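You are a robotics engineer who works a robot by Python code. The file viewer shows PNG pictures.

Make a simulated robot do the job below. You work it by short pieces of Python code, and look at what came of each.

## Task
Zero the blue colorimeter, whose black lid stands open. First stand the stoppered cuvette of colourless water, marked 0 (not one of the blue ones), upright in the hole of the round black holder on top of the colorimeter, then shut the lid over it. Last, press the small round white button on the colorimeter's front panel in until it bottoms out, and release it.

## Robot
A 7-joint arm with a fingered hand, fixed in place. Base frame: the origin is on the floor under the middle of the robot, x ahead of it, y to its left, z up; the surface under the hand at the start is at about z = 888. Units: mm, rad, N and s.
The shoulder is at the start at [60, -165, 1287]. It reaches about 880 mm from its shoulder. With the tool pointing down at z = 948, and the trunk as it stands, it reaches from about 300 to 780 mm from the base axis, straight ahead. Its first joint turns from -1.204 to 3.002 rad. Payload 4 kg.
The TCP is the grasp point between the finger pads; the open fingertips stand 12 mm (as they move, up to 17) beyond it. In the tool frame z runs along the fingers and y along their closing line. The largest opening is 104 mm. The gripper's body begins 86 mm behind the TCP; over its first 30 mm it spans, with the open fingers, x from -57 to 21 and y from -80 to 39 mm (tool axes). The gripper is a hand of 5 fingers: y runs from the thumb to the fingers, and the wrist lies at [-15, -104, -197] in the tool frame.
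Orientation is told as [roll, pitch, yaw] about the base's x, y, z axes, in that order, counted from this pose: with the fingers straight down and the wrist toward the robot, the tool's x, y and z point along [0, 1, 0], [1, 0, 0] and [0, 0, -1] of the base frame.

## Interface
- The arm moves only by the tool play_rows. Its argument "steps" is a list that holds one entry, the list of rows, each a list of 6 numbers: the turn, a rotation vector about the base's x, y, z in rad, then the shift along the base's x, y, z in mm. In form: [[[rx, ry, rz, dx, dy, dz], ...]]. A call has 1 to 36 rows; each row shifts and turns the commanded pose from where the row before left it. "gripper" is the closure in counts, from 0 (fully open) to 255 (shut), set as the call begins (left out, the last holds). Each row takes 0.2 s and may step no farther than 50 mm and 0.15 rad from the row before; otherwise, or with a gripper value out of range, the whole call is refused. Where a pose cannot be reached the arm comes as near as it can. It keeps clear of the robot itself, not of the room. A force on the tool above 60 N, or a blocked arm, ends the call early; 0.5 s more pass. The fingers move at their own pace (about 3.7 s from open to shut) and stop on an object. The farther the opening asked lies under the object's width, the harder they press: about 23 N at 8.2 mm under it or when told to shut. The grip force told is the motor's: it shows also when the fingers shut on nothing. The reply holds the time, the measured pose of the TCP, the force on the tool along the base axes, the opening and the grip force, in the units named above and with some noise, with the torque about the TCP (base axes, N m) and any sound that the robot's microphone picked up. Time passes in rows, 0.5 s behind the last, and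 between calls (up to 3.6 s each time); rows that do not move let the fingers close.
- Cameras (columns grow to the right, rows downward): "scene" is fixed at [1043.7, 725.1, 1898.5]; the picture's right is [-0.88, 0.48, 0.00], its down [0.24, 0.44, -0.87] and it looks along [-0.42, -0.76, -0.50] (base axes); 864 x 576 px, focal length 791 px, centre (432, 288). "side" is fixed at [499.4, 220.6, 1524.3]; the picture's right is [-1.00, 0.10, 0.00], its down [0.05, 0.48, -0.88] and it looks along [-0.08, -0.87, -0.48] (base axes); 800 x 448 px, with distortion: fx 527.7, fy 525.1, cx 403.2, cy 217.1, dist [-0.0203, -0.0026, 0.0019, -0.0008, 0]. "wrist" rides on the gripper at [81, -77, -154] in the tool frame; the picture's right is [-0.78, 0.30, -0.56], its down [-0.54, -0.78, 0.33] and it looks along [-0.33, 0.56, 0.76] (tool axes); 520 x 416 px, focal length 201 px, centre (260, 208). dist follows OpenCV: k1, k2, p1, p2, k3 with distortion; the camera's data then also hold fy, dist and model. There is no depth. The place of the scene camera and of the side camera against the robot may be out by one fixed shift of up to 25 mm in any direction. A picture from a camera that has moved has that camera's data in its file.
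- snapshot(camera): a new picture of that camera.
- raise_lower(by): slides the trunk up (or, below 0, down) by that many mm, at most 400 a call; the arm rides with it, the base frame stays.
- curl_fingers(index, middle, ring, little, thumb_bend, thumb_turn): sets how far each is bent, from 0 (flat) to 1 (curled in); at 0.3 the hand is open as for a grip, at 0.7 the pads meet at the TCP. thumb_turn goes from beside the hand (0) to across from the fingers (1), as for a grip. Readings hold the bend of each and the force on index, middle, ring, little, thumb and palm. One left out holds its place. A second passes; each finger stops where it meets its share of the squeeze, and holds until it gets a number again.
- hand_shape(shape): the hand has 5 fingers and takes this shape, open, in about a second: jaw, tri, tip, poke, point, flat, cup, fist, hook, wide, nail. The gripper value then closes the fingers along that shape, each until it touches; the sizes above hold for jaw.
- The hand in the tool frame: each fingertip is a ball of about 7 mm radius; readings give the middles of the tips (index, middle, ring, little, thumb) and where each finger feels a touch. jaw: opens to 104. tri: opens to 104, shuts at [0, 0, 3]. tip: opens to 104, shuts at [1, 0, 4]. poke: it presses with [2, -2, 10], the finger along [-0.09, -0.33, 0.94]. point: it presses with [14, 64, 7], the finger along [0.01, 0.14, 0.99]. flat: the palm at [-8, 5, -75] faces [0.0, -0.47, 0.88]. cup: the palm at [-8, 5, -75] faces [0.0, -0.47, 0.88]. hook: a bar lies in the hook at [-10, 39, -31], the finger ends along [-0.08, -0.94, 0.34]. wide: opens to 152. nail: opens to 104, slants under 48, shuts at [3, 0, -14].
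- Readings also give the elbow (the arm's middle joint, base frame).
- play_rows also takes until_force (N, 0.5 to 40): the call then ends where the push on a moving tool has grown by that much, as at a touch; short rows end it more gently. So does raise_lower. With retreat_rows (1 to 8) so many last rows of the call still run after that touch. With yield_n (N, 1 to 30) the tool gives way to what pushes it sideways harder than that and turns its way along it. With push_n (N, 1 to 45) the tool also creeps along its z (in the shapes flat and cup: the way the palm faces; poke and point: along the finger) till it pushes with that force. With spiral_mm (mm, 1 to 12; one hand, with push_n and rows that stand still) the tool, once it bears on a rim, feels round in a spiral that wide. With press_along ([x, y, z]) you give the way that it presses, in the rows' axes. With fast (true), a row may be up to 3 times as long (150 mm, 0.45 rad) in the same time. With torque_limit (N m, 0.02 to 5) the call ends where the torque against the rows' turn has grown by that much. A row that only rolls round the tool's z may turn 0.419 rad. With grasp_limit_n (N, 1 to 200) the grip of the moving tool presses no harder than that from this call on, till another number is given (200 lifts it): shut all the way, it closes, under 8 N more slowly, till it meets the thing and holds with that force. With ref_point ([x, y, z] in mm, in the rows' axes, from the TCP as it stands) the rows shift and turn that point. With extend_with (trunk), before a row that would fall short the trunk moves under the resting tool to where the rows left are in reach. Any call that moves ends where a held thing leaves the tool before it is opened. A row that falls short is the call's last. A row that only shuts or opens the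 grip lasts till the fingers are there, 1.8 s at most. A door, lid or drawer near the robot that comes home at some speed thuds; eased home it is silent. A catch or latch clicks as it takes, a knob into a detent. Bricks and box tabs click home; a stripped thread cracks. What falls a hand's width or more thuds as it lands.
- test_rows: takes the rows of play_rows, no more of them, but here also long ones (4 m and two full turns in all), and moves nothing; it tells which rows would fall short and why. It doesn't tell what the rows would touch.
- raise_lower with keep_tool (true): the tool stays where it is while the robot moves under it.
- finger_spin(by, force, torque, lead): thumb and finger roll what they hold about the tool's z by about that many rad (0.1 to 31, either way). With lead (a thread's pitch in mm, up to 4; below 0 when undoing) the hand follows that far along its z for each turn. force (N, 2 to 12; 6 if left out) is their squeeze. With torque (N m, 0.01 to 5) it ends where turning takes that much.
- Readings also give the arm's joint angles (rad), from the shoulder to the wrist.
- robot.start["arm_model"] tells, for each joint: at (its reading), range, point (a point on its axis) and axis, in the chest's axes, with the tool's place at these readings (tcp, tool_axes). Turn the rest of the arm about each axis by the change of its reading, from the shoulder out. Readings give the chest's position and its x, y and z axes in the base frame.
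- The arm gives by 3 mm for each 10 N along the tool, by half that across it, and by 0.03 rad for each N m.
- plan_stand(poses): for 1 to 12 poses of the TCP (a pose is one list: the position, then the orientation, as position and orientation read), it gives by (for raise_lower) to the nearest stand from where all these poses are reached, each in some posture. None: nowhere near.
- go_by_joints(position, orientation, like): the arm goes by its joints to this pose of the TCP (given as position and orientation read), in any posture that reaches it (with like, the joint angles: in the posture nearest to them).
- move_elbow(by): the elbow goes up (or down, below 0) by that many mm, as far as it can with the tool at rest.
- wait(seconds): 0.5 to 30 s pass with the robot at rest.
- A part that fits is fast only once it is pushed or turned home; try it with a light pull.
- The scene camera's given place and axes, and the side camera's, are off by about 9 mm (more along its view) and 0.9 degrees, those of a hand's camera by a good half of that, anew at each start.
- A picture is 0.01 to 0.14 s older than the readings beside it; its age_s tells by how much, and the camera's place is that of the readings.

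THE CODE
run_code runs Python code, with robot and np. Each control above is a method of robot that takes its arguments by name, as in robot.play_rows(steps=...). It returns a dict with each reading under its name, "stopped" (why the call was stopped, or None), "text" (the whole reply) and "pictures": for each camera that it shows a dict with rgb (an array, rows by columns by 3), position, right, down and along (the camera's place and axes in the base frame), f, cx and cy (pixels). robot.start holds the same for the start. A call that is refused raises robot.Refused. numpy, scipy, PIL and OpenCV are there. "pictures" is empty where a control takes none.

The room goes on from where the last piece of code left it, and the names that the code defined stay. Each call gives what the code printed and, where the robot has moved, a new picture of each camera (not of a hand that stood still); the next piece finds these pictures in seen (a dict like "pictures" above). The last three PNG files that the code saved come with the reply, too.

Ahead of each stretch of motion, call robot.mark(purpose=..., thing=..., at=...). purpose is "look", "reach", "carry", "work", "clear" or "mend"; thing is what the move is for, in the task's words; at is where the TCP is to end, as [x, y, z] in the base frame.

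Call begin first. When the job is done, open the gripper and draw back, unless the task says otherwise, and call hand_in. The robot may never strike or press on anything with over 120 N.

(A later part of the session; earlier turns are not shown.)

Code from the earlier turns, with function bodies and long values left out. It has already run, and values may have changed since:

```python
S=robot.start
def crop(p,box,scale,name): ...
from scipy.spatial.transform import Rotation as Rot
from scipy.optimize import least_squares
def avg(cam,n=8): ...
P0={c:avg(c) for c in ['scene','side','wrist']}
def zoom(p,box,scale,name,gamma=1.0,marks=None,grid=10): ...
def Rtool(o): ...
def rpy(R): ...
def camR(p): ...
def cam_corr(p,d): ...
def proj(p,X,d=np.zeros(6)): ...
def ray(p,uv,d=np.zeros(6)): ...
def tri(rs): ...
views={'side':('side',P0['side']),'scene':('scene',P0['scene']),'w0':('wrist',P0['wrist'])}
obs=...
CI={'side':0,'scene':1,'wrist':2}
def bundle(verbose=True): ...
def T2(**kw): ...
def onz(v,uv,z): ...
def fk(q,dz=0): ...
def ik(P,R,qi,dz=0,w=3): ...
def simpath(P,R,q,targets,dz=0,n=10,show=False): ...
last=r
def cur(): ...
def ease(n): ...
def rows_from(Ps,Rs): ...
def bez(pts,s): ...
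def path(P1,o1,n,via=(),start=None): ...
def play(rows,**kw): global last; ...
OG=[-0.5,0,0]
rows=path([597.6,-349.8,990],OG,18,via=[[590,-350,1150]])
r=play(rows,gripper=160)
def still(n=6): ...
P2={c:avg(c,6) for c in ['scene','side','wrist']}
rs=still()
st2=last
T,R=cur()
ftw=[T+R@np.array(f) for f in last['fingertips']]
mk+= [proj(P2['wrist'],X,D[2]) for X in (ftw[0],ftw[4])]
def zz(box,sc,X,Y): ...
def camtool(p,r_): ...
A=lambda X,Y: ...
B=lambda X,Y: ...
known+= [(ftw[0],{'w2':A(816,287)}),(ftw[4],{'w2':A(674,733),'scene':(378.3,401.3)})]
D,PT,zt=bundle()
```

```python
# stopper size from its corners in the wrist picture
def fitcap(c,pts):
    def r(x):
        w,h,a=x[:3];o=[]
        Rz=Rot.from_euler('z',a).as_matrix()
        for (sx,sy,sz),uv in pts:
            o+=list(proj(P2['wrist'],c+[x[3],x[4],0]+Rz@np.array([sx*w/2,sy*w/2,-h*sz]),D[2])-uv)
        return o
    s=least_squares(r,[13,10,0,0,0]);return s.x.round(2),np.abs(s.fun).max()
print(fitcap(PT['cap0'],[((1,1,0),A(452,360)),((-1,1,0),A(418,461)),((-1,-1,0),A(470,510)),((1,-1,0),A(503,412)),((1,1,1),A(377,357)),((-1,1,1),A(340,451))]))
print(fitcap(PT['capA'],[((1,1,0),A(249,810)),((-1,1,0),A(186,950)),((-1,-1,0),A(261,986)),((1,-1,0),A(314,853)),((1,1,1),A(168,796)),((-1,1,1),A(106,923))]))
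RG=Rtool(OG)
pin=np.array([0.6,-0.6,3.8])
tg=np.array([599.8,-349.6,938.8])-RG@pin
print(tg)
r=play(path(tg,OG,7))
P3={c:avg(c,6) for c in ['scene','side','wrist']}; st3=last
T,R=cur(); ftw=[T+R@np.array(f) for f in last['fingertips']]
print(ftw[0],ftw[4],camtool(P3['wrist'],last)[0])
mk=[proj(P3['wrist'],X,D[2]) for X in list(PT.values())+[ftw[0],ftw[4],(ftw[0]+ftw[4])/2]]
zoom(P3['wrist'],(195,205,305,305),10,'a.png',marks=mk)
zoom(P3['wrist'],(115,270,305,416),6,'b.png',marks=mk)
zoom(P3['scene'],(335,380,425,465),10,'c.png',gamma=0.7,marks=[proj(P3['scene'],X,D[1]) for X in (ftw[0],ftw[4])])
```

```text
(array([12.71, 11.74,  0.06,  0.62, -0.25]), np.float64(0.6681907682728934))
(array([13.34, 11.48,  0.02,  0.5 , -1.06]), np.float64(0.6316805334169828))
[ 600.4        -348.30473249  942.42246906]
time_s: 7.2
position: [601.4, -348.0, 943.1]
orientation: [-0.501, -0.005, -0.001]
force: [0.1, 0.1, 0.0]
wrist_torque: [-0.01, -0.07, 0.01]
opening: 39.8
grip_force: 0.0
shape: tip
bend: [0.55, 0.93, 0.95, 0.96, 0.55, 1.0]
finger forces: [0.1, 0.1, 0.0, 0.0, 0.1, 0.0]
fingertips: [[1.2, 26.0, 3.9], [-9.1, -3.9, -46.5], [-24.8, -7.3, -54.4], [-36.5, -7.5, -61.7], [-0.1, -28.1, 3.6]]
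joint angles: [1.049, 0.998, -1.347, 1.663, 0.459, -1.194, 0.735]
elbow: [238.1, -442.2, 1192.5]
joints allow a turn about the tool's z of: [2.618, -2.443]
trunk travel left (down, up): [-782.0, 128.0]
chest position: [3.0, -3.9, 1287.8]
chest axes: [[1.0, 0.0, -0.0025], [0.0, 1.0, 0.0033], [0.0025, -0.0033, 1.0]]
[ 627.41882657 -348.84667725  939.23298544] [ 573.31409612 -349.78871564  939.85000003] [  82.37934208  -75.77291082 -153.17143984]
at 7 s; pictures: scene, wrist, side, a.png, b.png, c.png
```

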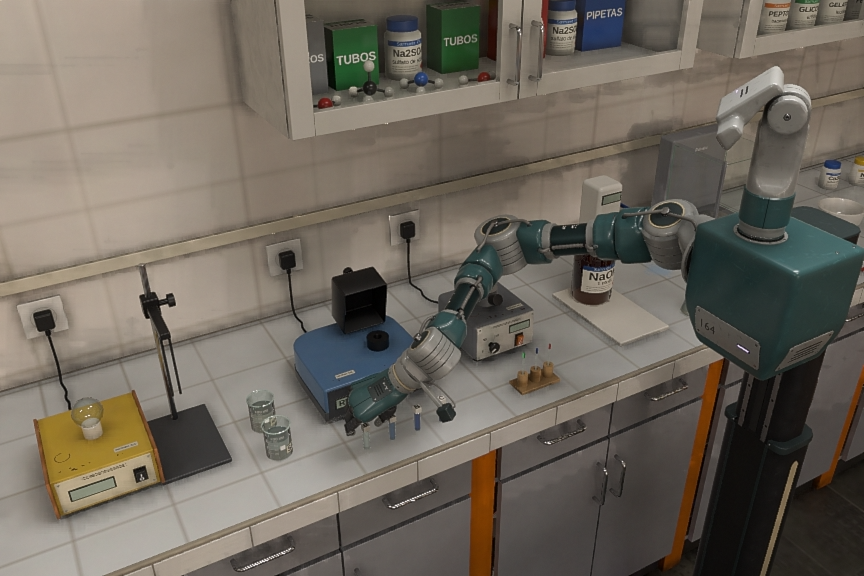

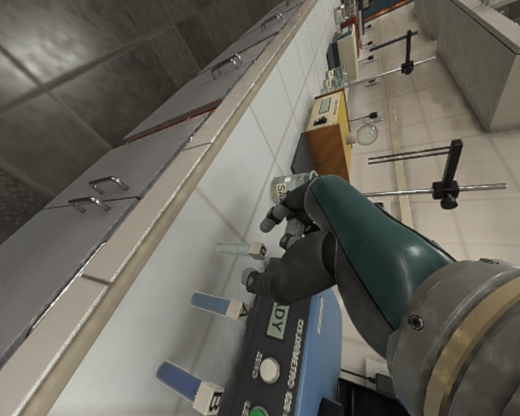

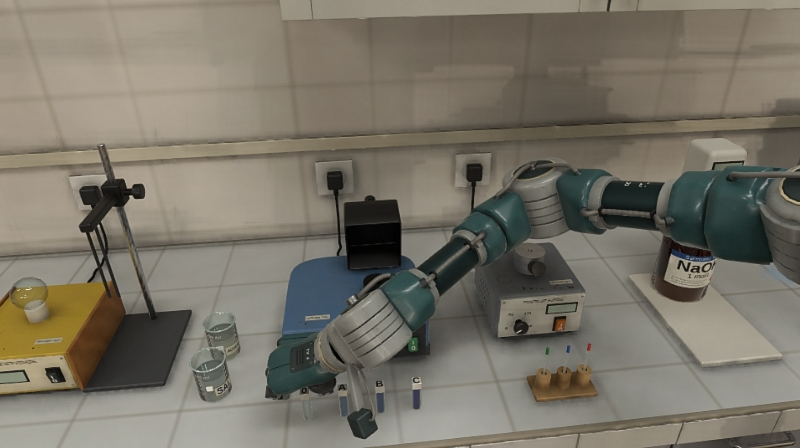

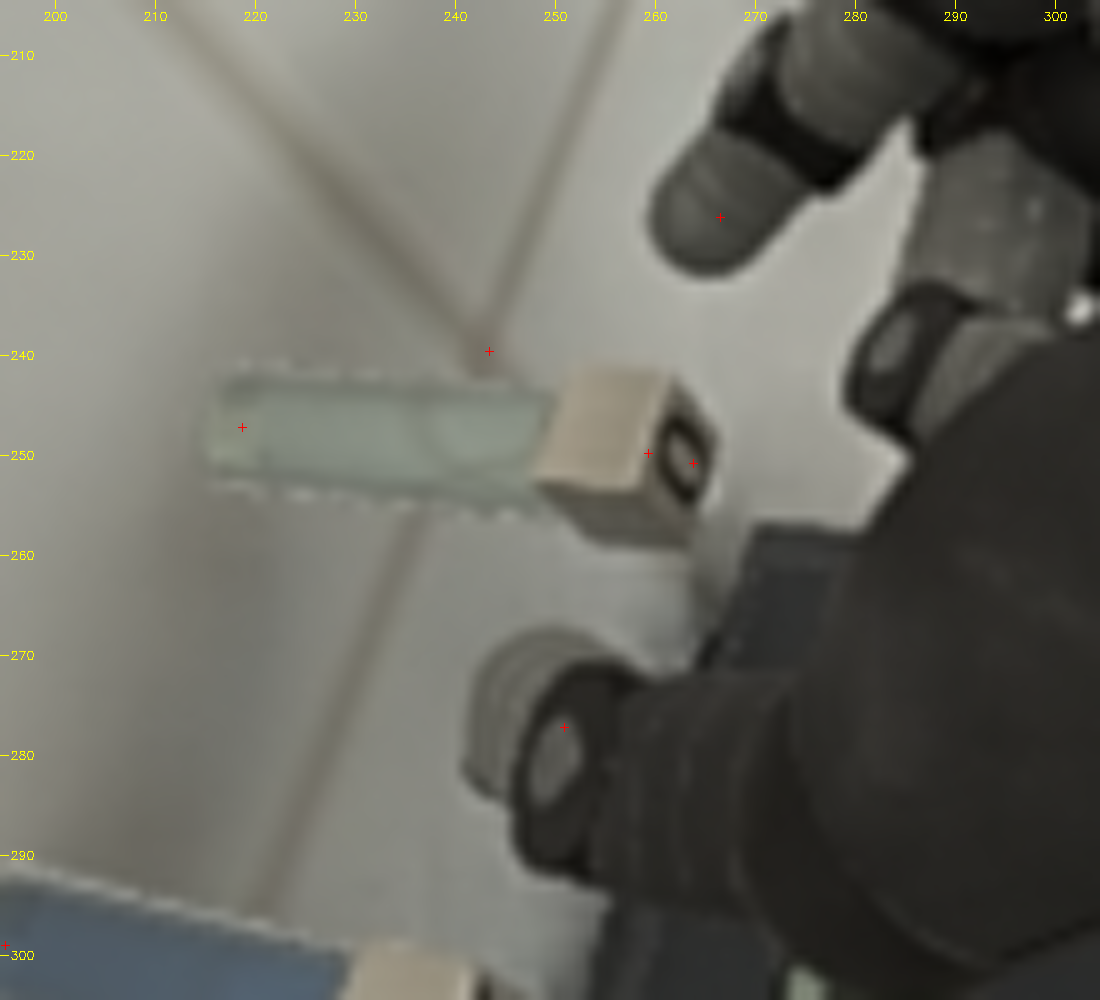

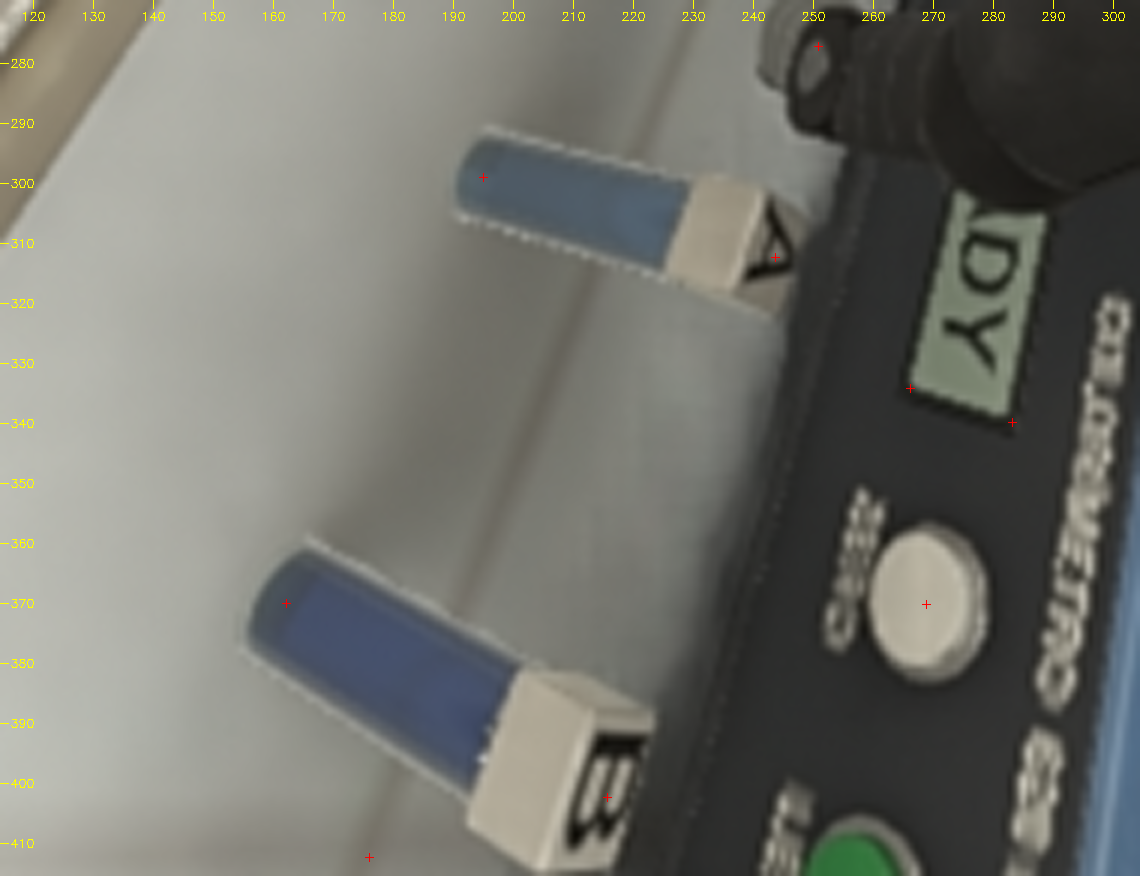

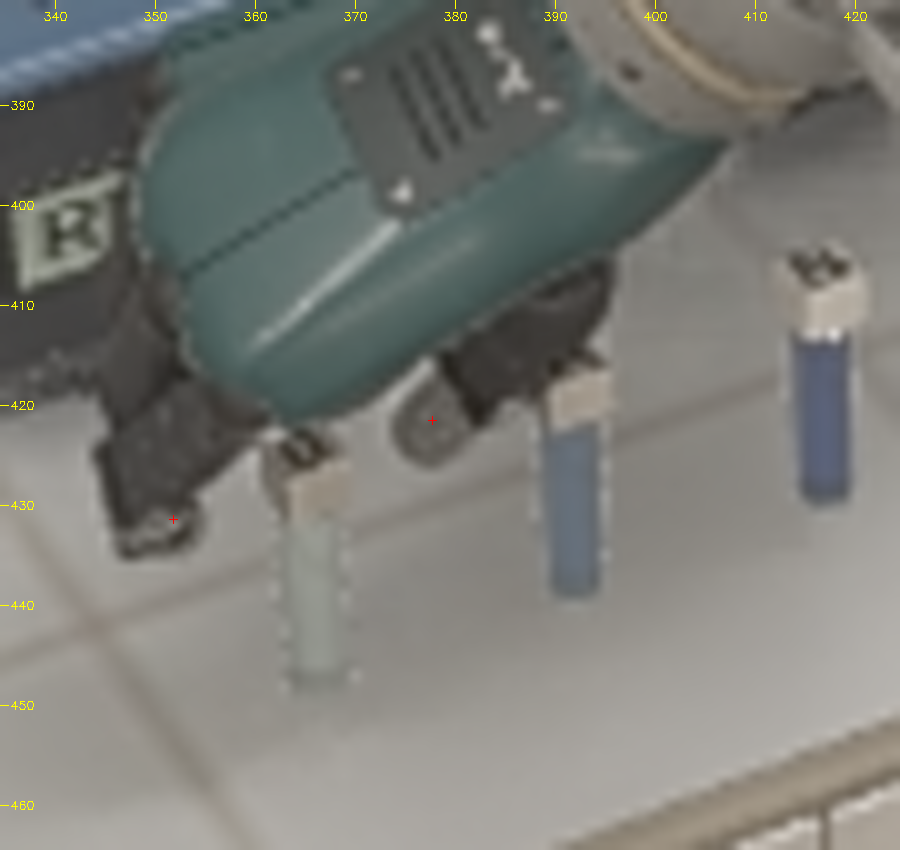

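```python
r=play([[0]*6]*4,gripper=255,grasp_limit_n=7.8)
P4={c:avg(c,6) for c in ['scene','wrist']}; st4=last
T,R=cur(); ftw=[T+R@np.array(f) for f in last['fingertips']]
zoom(P4['wrist'],(195,205,305,305),10,'a.png')
zoom(P4['scene'],(335,380,425,465),10,'c.png',gamma=0.7)
```

```text
time_s: 9.7
position: [601.4, -348.1, 943.2]
orientation: [-0.501, -0.005, -0.001]
force: [0.0, -0.9, 0.2]
mean force: [0.12, 0.0, 0.15]
wrist_torque: [-0.04, -0.01, 0.03]
opening: 9.3
grip_force: 7.6
shape: tip
bend: [0.67, 0.99, 1.0, 1.0, 0.66, 1.0]
finger forces: [7.5, 0.0, 0.0, 0.1, 7.6, 0.1]
fingertips: [[0.9, 9.1, 3.3], [-9.1, -3.1, -57.3], [-24.7, -7.6, -63.8], [-35.5, -7.3, -68.9], [0.1, -13.4, 3.5]]
touch: [[0.9, 5.7, 4.6], -, -, -, [1.3, -7.9, 3.2]]
joint angles: [1.049, 1.0, -1.347, 1.665, 0.459, -1.194, 0.735]
elbow: [238.1, -442.2, 1192.5]
joints allow a turn about the tool's z of: [2.618, -2.443]
trunk travel left (down, up): [-782.0, 128.0]
chest position: [3.0, -3.9, 1287.8]
chest axes: [[1.0, 0.0, -0.0024], [0.0, 1.0, 0.0034], [0.0024, -0.0034, 1.0]]
at 10 s; pictures: scene, wrist, side, a.png, c.png
```

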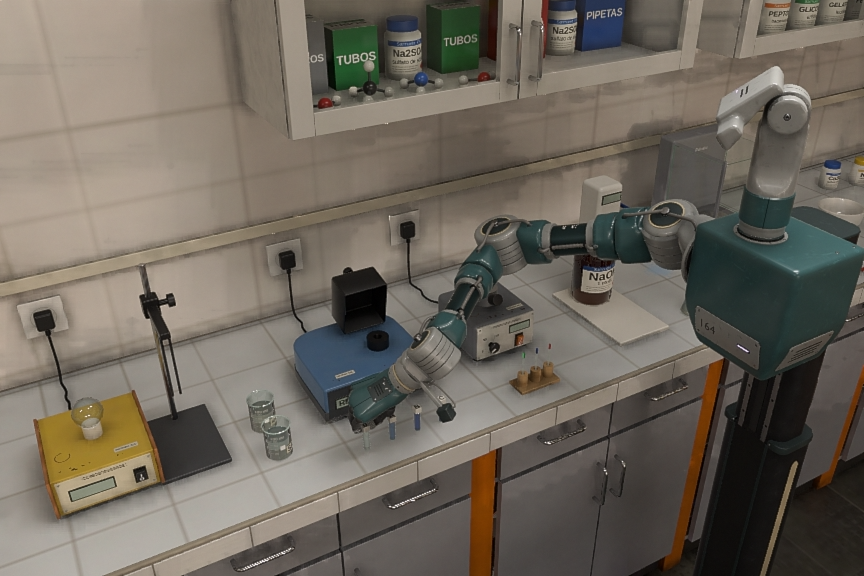

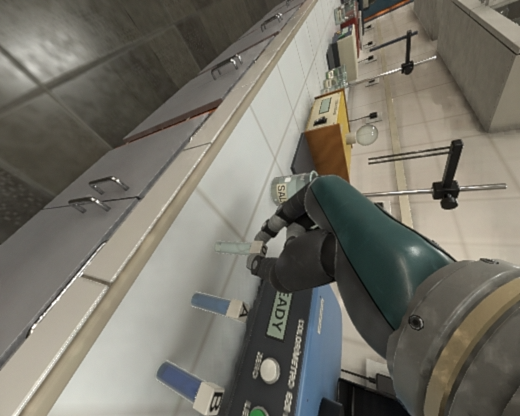

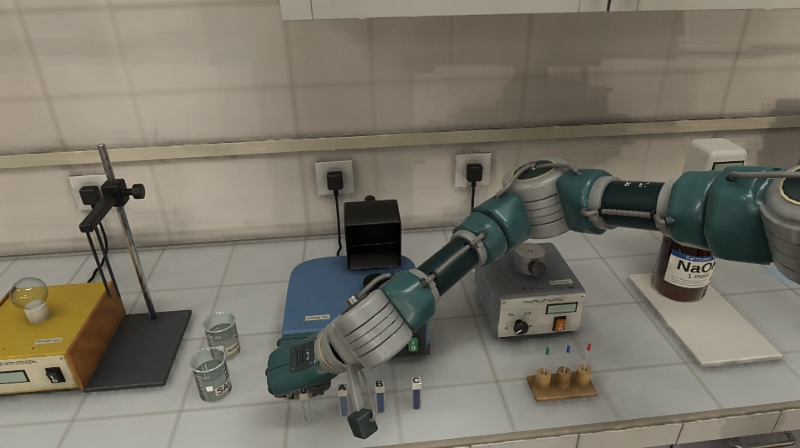

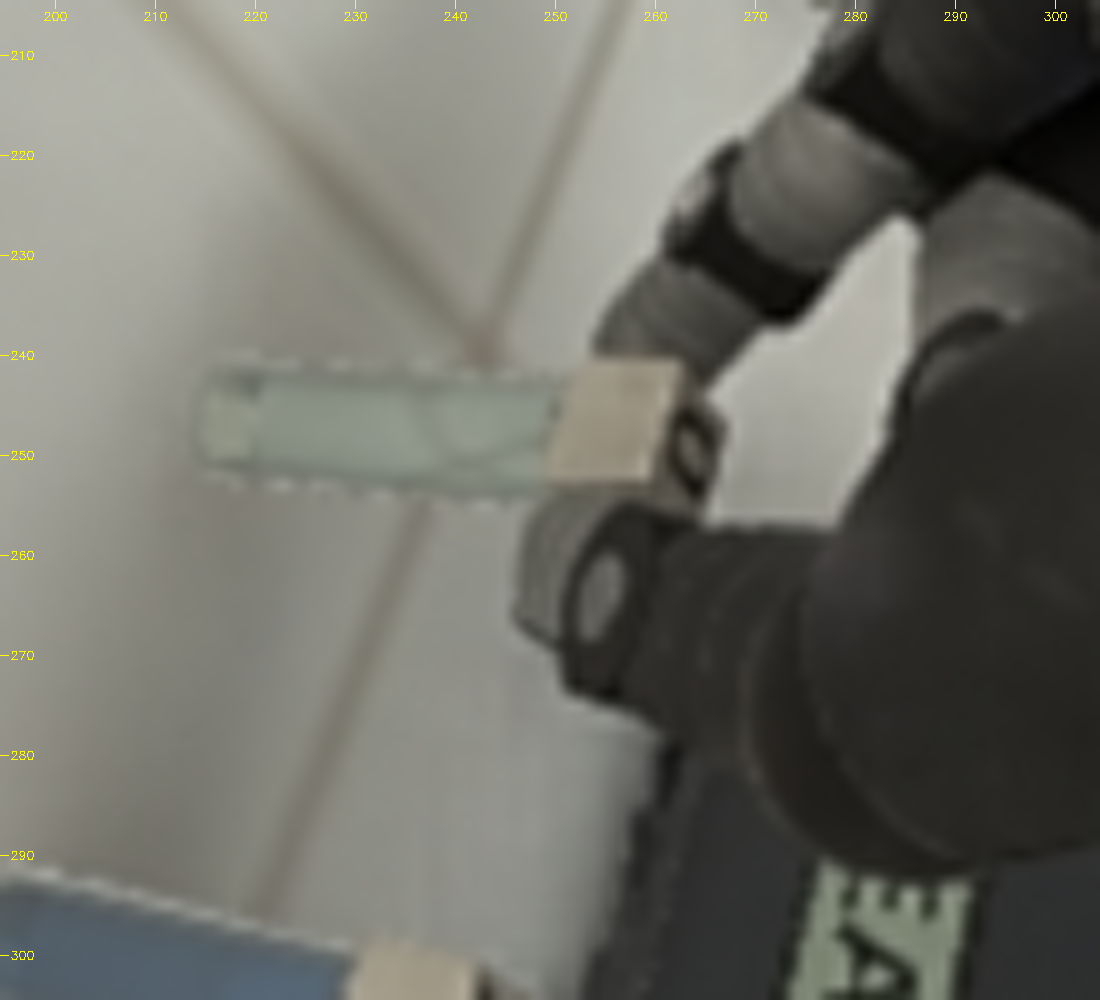

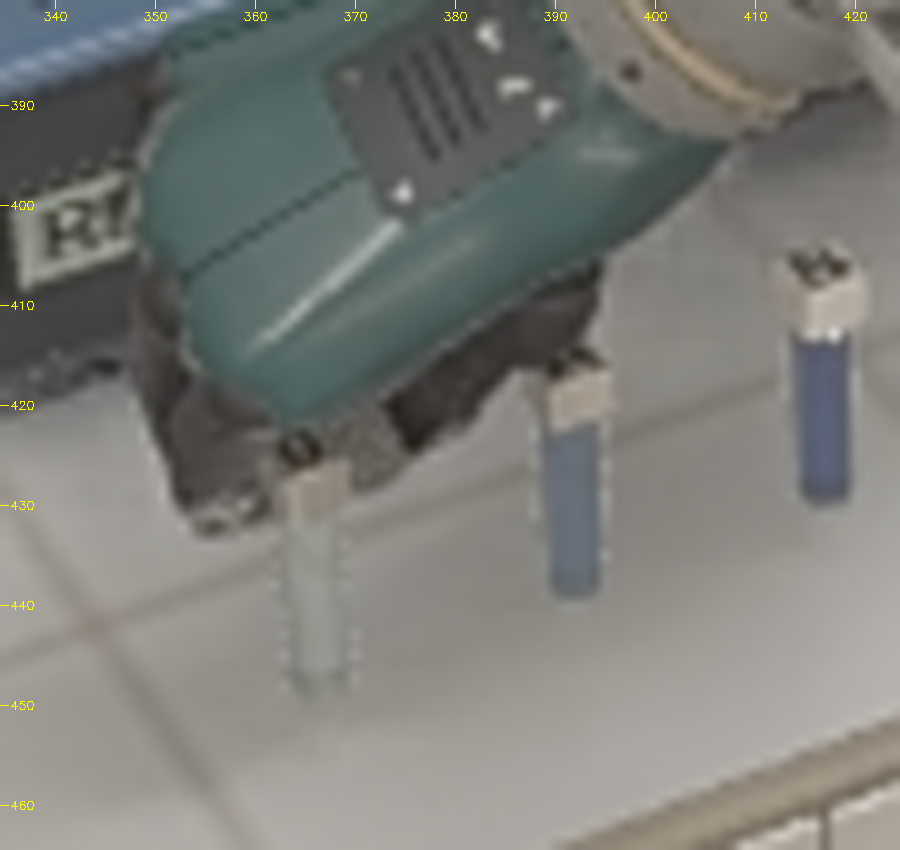

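```python
Tg,Rg=cur()
bot_t=Rg.T@(np.array([599.9,-349.5,887.9])-Tg); top_t=Rg.T@(np.array([600.6,-349.6,944.8])-Tg)
tg=PT['hole']+[0,0,14]-Rg@bot_t
print(tg)
robot.mark(purpose='carry',thing='stoppered cuvette of colourless water, marked 0',at=[482,-537,1030])
rows=path(tg,None,18,via=[[601.4,-348,1075],[560,-420,1100],[484,-533,1095]])
pp=Tg+np.cumsum(np.array(rows)[:,3:],0);print((pp+Rg@bot_t).round(0))
print(robot.test_rows(steps=[rows])['text'])
r=play(rows)
P5={c:avg(c,8) for c in ['scene','side','wrist']}; st5=last
T,R=cur()
print(camtool(P5['wrist'],last)[0])
Xs=[T+R@bot_t,T+R@top_t,PT['hole']]
zoom(P5['wrist'],(170,205,290,305),9,'a.png',gamma=0.6,marks=[proj(P5['wrist'],X,D[2]) for X in Xs])
zoom(P5['side'],(340,230,420,310),11,'b.png',gamma=0.6,marks=[proj(P5['side'],X,D[0]) for X in Xs])
zoom(P5['scene'],(340,285,420,360),11,'c.png',gamma=0.6,marks=[proj(P5['scene'],X,D[1]) for X in Xs])
```

```text
[ 481.98077957 -537.24012153 1064.33464916]
[[ 600. -350.  892.]
 [ 600. -350.  903.]
 [ 599. -351.  920.]
 [ 597. -355.  941.]
 [ 592. -362.  963.]
 [ 585. -374.  984.]
 [ 575. -390. 1002.]
 [ 562. -411. 1016.]
 [ 548. -434. 1025.]
 [ 532. -459. 1030.]
 [ 517. -482. 1031.]
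 [ 504. -503. 1030.]
 [ 494. -518. 1026.]
 [ 487. -529. 1021.]
 [ 483. -535. 1017.]
 [ 481. -538. 1013.]
 [ 481. -538. 1010.]
 [ 480. -539. 1009.]]
every row is in reach
fingertips at the last pose, as now bent (base frame): [[492.0, -538.0, 1060.0], [479.0, -517.0, 1119.0], [476.0, -528.0, 1132.0], [475.0, -535.0, 1142.0], [469.0, -538.0, 1060.0]]
time_s: 13.8
position: [482.0, -537.7, 1063.3]
orientation: [-0.505, 0.002, -0.001]
force: [0.2, -0.3, -0.7]
wrist_torque: [0.03, -0.02, -0.02]
opening: 8.4
grip_force: 7.7
shape: tip
bend: [0.67, 1.0, 1.0, 1.0, 0.66, 1.0]
finger forces: [7.7, 0.0, 0.0, 0.1, 7.7, 0.1]
fingertips: [[0.9, 9.1, 3.3], [-9.1, -2.1, -58.1], [-24.8, -3.8, -66.0], [-37.4, -5.1, -71.1], [1.1, -13.4, 2.9]]
touch: [[0.9, 5.2, 4.7], -, -, -, [1.2, -7.1, 3.4]]
joint angles: [1.07, 1.625, -1.218, 1.857, 0.852, -0.941, 0.351]
elbow: [63.0, -504.1, 1293.6]
joints allow a turn about the tool's z of: [1.745, -3.142]
trunk travel left (down, up): [-782.0, 128.0]
chest position: [1.0, -5.4, 1289.0]
chest axes: [[1.0, 0.0, -0.0013], [0.0, 1.0, 0.0043], [0.0013, -0.0043, 1.0]]
[  81.46175827  -77.53590656 -153.63442041]
at 14 s; pictures: scene, wrist, side, a.png, b.png, c.png
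```

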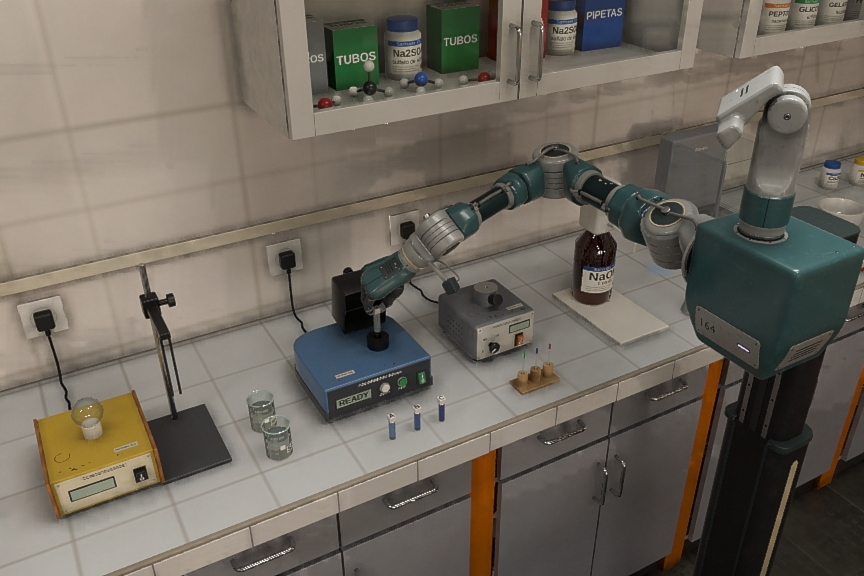

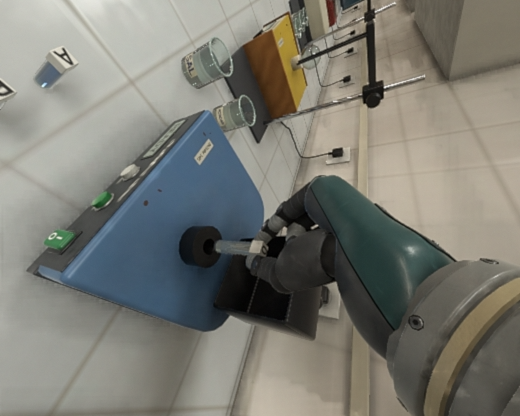

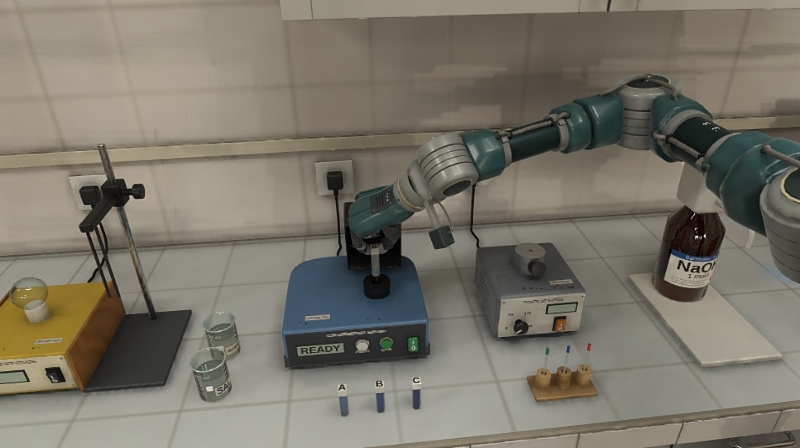

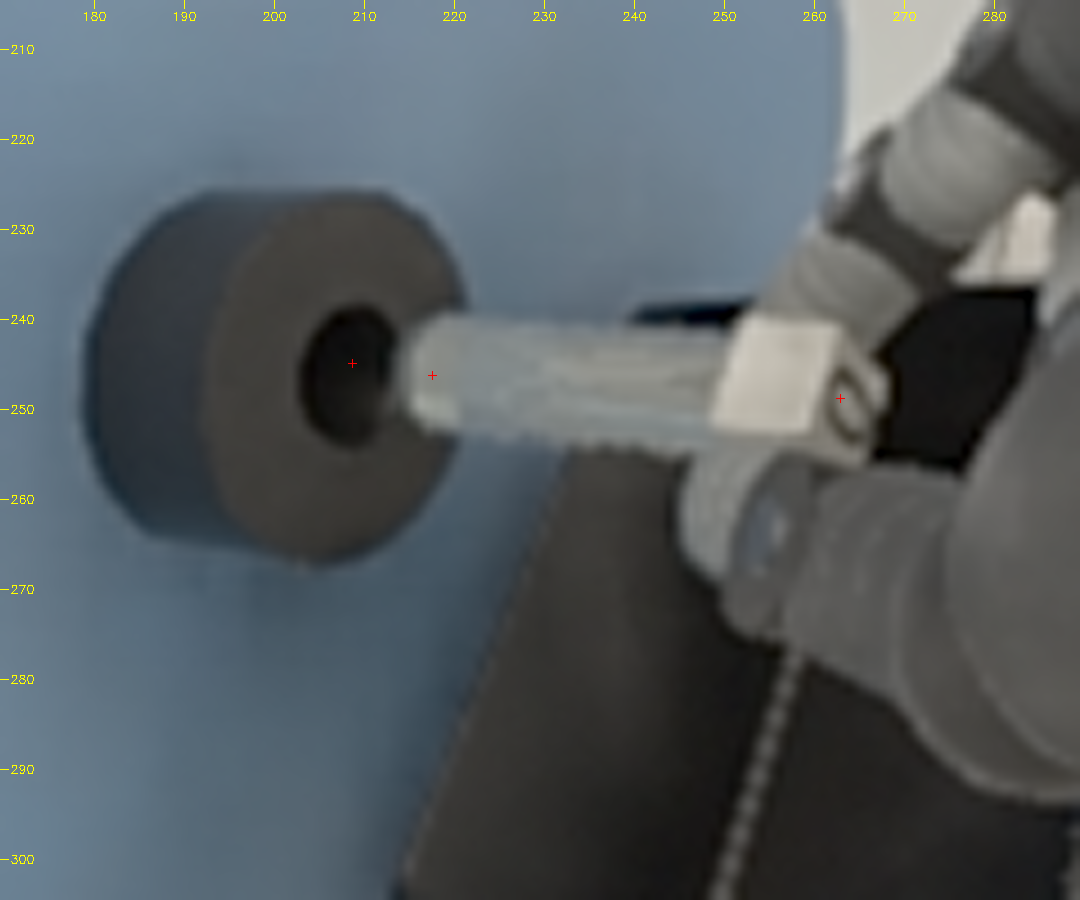

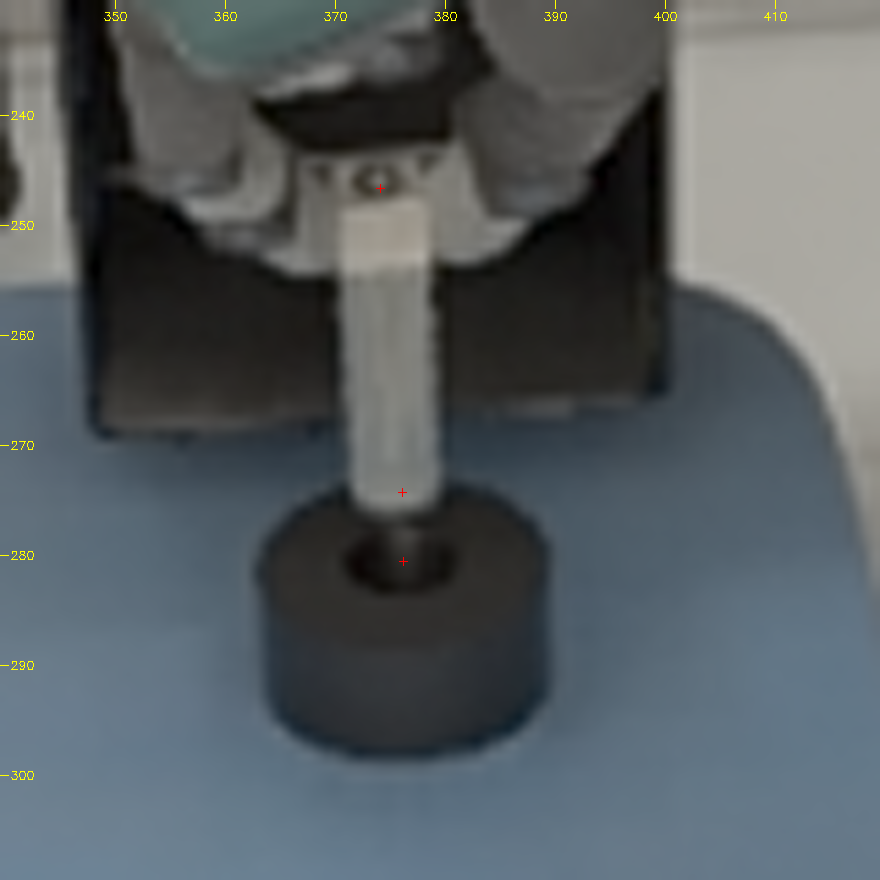

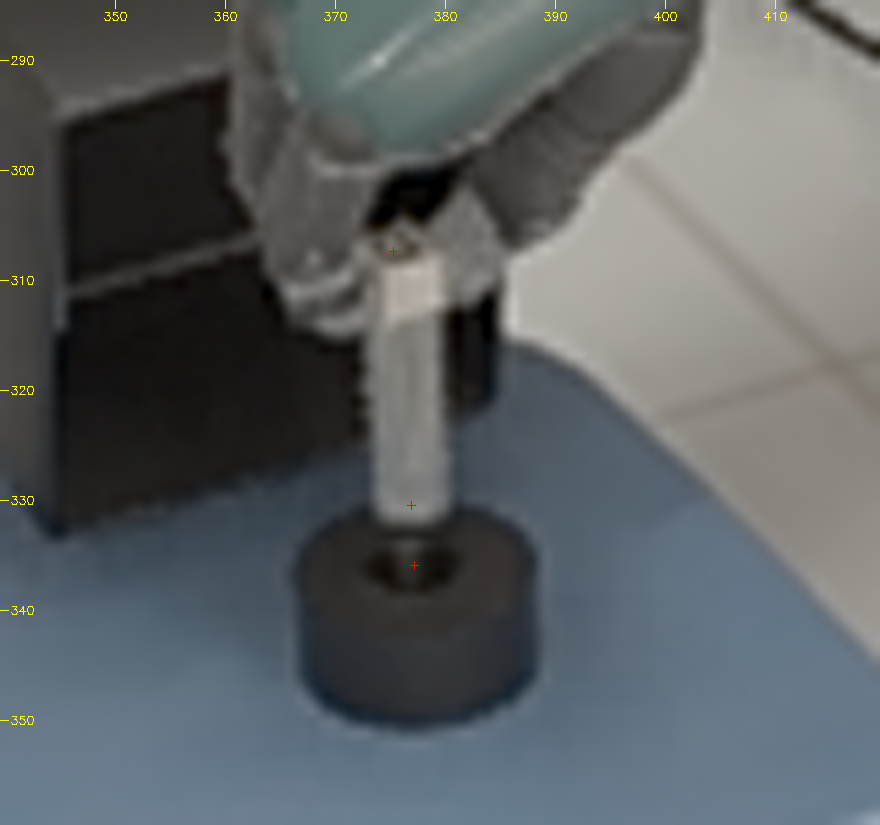

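```python
views['w3']=('wrist',P3['wrist']);views['w5']=('wrist',P5['wrist'])
A=lambda X,Y: zz((195,205),10,X,Y); B=lambda X,Y: zz((115,270),6,X,Y)
for n,uv in dict(cap0=A(683,460),capA=B(773,254),capB=B(602,795),t1=A(482,350),white=B(919,599),dispTR=B(1008,418),dispBR=B(909,383)).items(): obs[n]['w3']=uv
A=lambda X,Y: zz((170,205),9,X,Y); B=lambda X,Y: zz((340,230),11,X,Y); C=lambda X,Y: zz((340,285),11,X,Y)
obs['hole']['w5']=A(350,376)
obs['cb5']={'w5':A(433,373),'side':B(396,490),'scene':C(411,510)}
obs['ct5']={'w5':A(848,405),'side':B(378,180),'scene':C(398,243)}
D,PT,zt=bundle(False)
for n in ['hole','cb5','ct5','white']: print(n,PT[n].round(1),{v:(proj(views[v][1],PT[n],D[CI[views[v][0]]])-uv).round(1).tolist() for v,uv in obs[n].items()})
mk=[proj(P5['wrist'],X,D[2]) for X in PT.values()]
zoom(P5['wrist'],(200,230,350,350),8,'a.png',gamma=0.55,marks=mk)
zoom(P5['wrist'],(10,30,240,300),4,'b.png',gamma=0.8,marks=mk,grid=20)
```

```text
hole [ 480.1 -540.   993.8] {'side': [0.2, 0.0], 'scene': [0.0, 0.1], 'w0': [0.4, -0.0], 'w5': [-0.1, -0.4]}
cb5 [ 480.9 -539.3 1007.9] {'w5': [-0.1, -0.3], 'side': [0.0, 0.2], 'scene': [-0.1, -0.3]}
ct5 [ 481.  -539.1 1066.2] {'w5': [0.0, -0.3], 'side': [0.2, 0.0], 'scene': [-0.1, 0.1]}
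white [ 512.2 -442.4  935. ] {'side': [0.3, -0.1], 'scene': [-0.1, 0.0], 'w0': [-0.1, -0.0], 'w2': [-0.5, -0.3], 'w3': [0.5, 0.5]}
at 14 s; pictures: a.png, b.png
```

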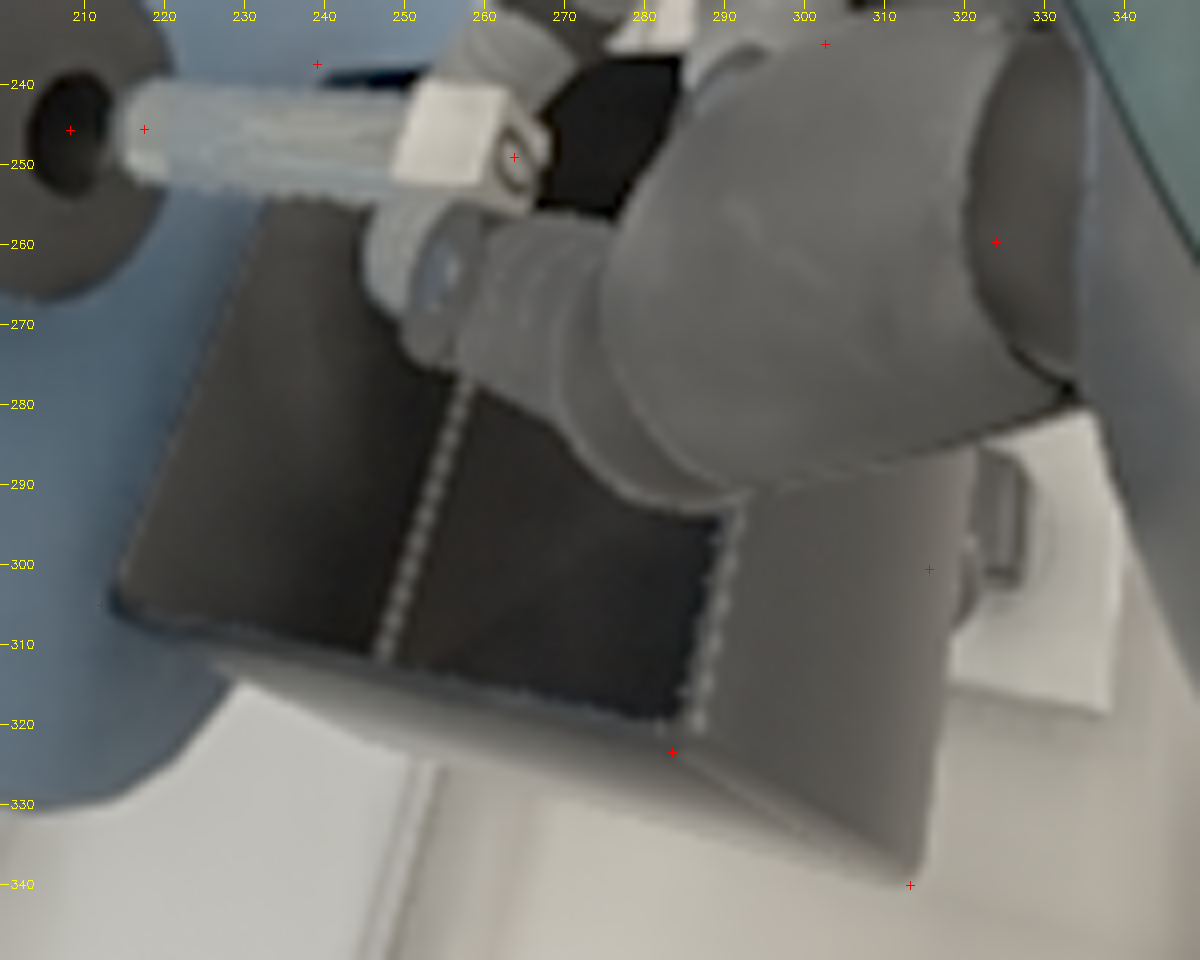

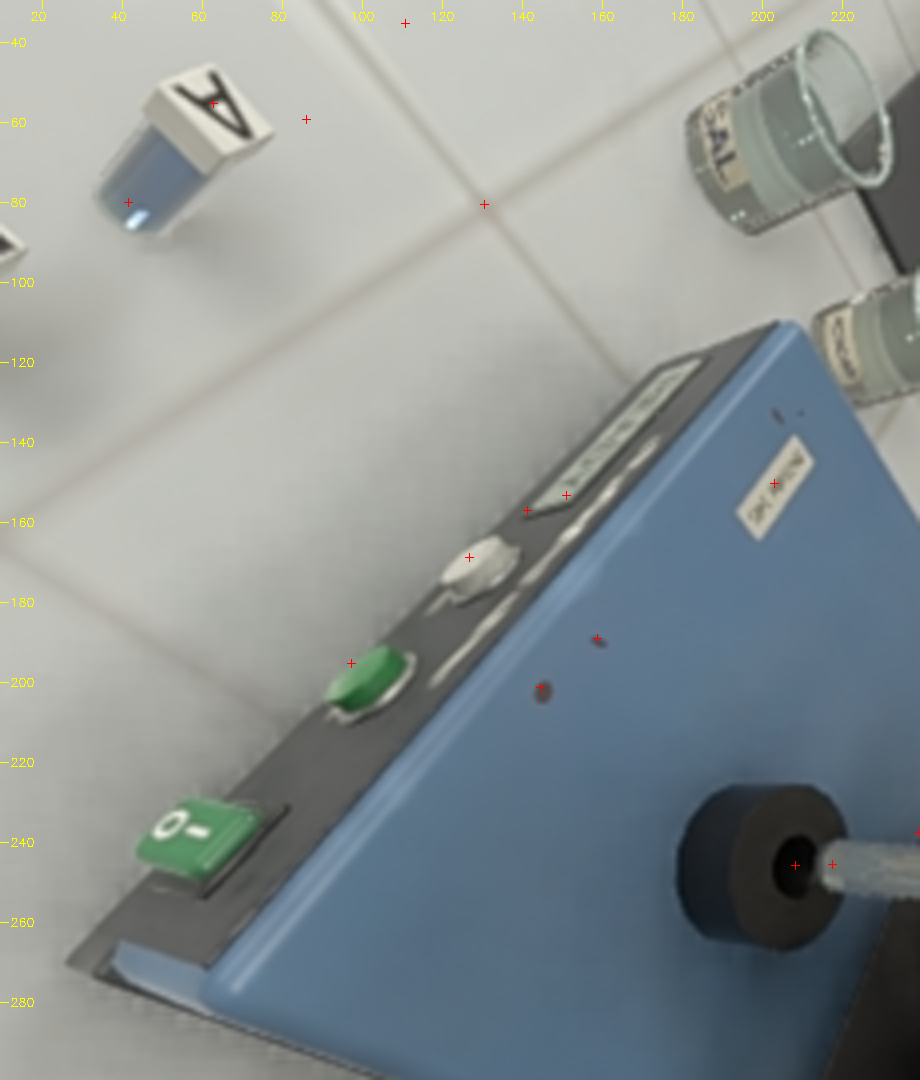

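```python
rows=[[0,0,0,-0.27,-0.2,-3.5]]*3+[[0,0,0,0,0,-3]]*7+[[0,0,0,0,0,-1.2]]*12
r=play(rows,until_force=2.5)
P6={c:avg(c,6) for c in ['scene','side','wrist']}; st6=last
zoom(P6['wrist'],(190,205,310,305),9,'a.png',gamma=0.6)
zoom(P6['side'],(340,230,420,310),11,'b.png',gamma=0.6)
zoom(P6['scene'],(340,285,420,360),11,'c.png',gamma=0.6)
```

```text
time_s: 15.7
position: [480.8, -538.3, 1048.0]
orientation: [-0.505, 0.002, -0.001]
force: [-0.5, -0.1, 0.8]
wrist_torque: [-0.06, -0.02, -0.01]
opening: 8.4
grip_force: 6.9
shape: tip
bend: [0.67, 1.0, 1.0, 1.0, 0.66, 1.0]
finger forces: [7.8, 0.0, 0.0, 0.0, 7.8, 0.1]
fingertips: [[0.9, 9.1, 3.3], [-9.1, -2.1, -58.1], [-24.8, -3.8, -66.0], [-37.4, -5.1, -71.1], [0.3, -13.1, 2.8]]
touch: [[1.7, 5.7, 4.3], -, -, -, [1.4, -7.4, 3.3]]
joint angles: [1.045, 1.616, -1.236, 1.85, 0.819, -0.909, 0.386]
elbow: [67.2, -506.1, 1290.0]
joints allow a turn about the tool's z of: [1.745, -3.142]
trunk travel left (down, up): [-783.0, 127.0]
chest position: [0.8, -5.3, 1289.0]
chest axes: [[1.0, 0.0, -0.0011], [0.0, 1.0, 0.0042], [0.0011, -0.0042, 1.0]]
stopped in row 7: the force on the tool changed by as much as was asked; the commanded pose now lies on the row's line, as far along as the tool got
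at 16 s; pictures: scene, wrist, side, a.png, b.png, c.png
```

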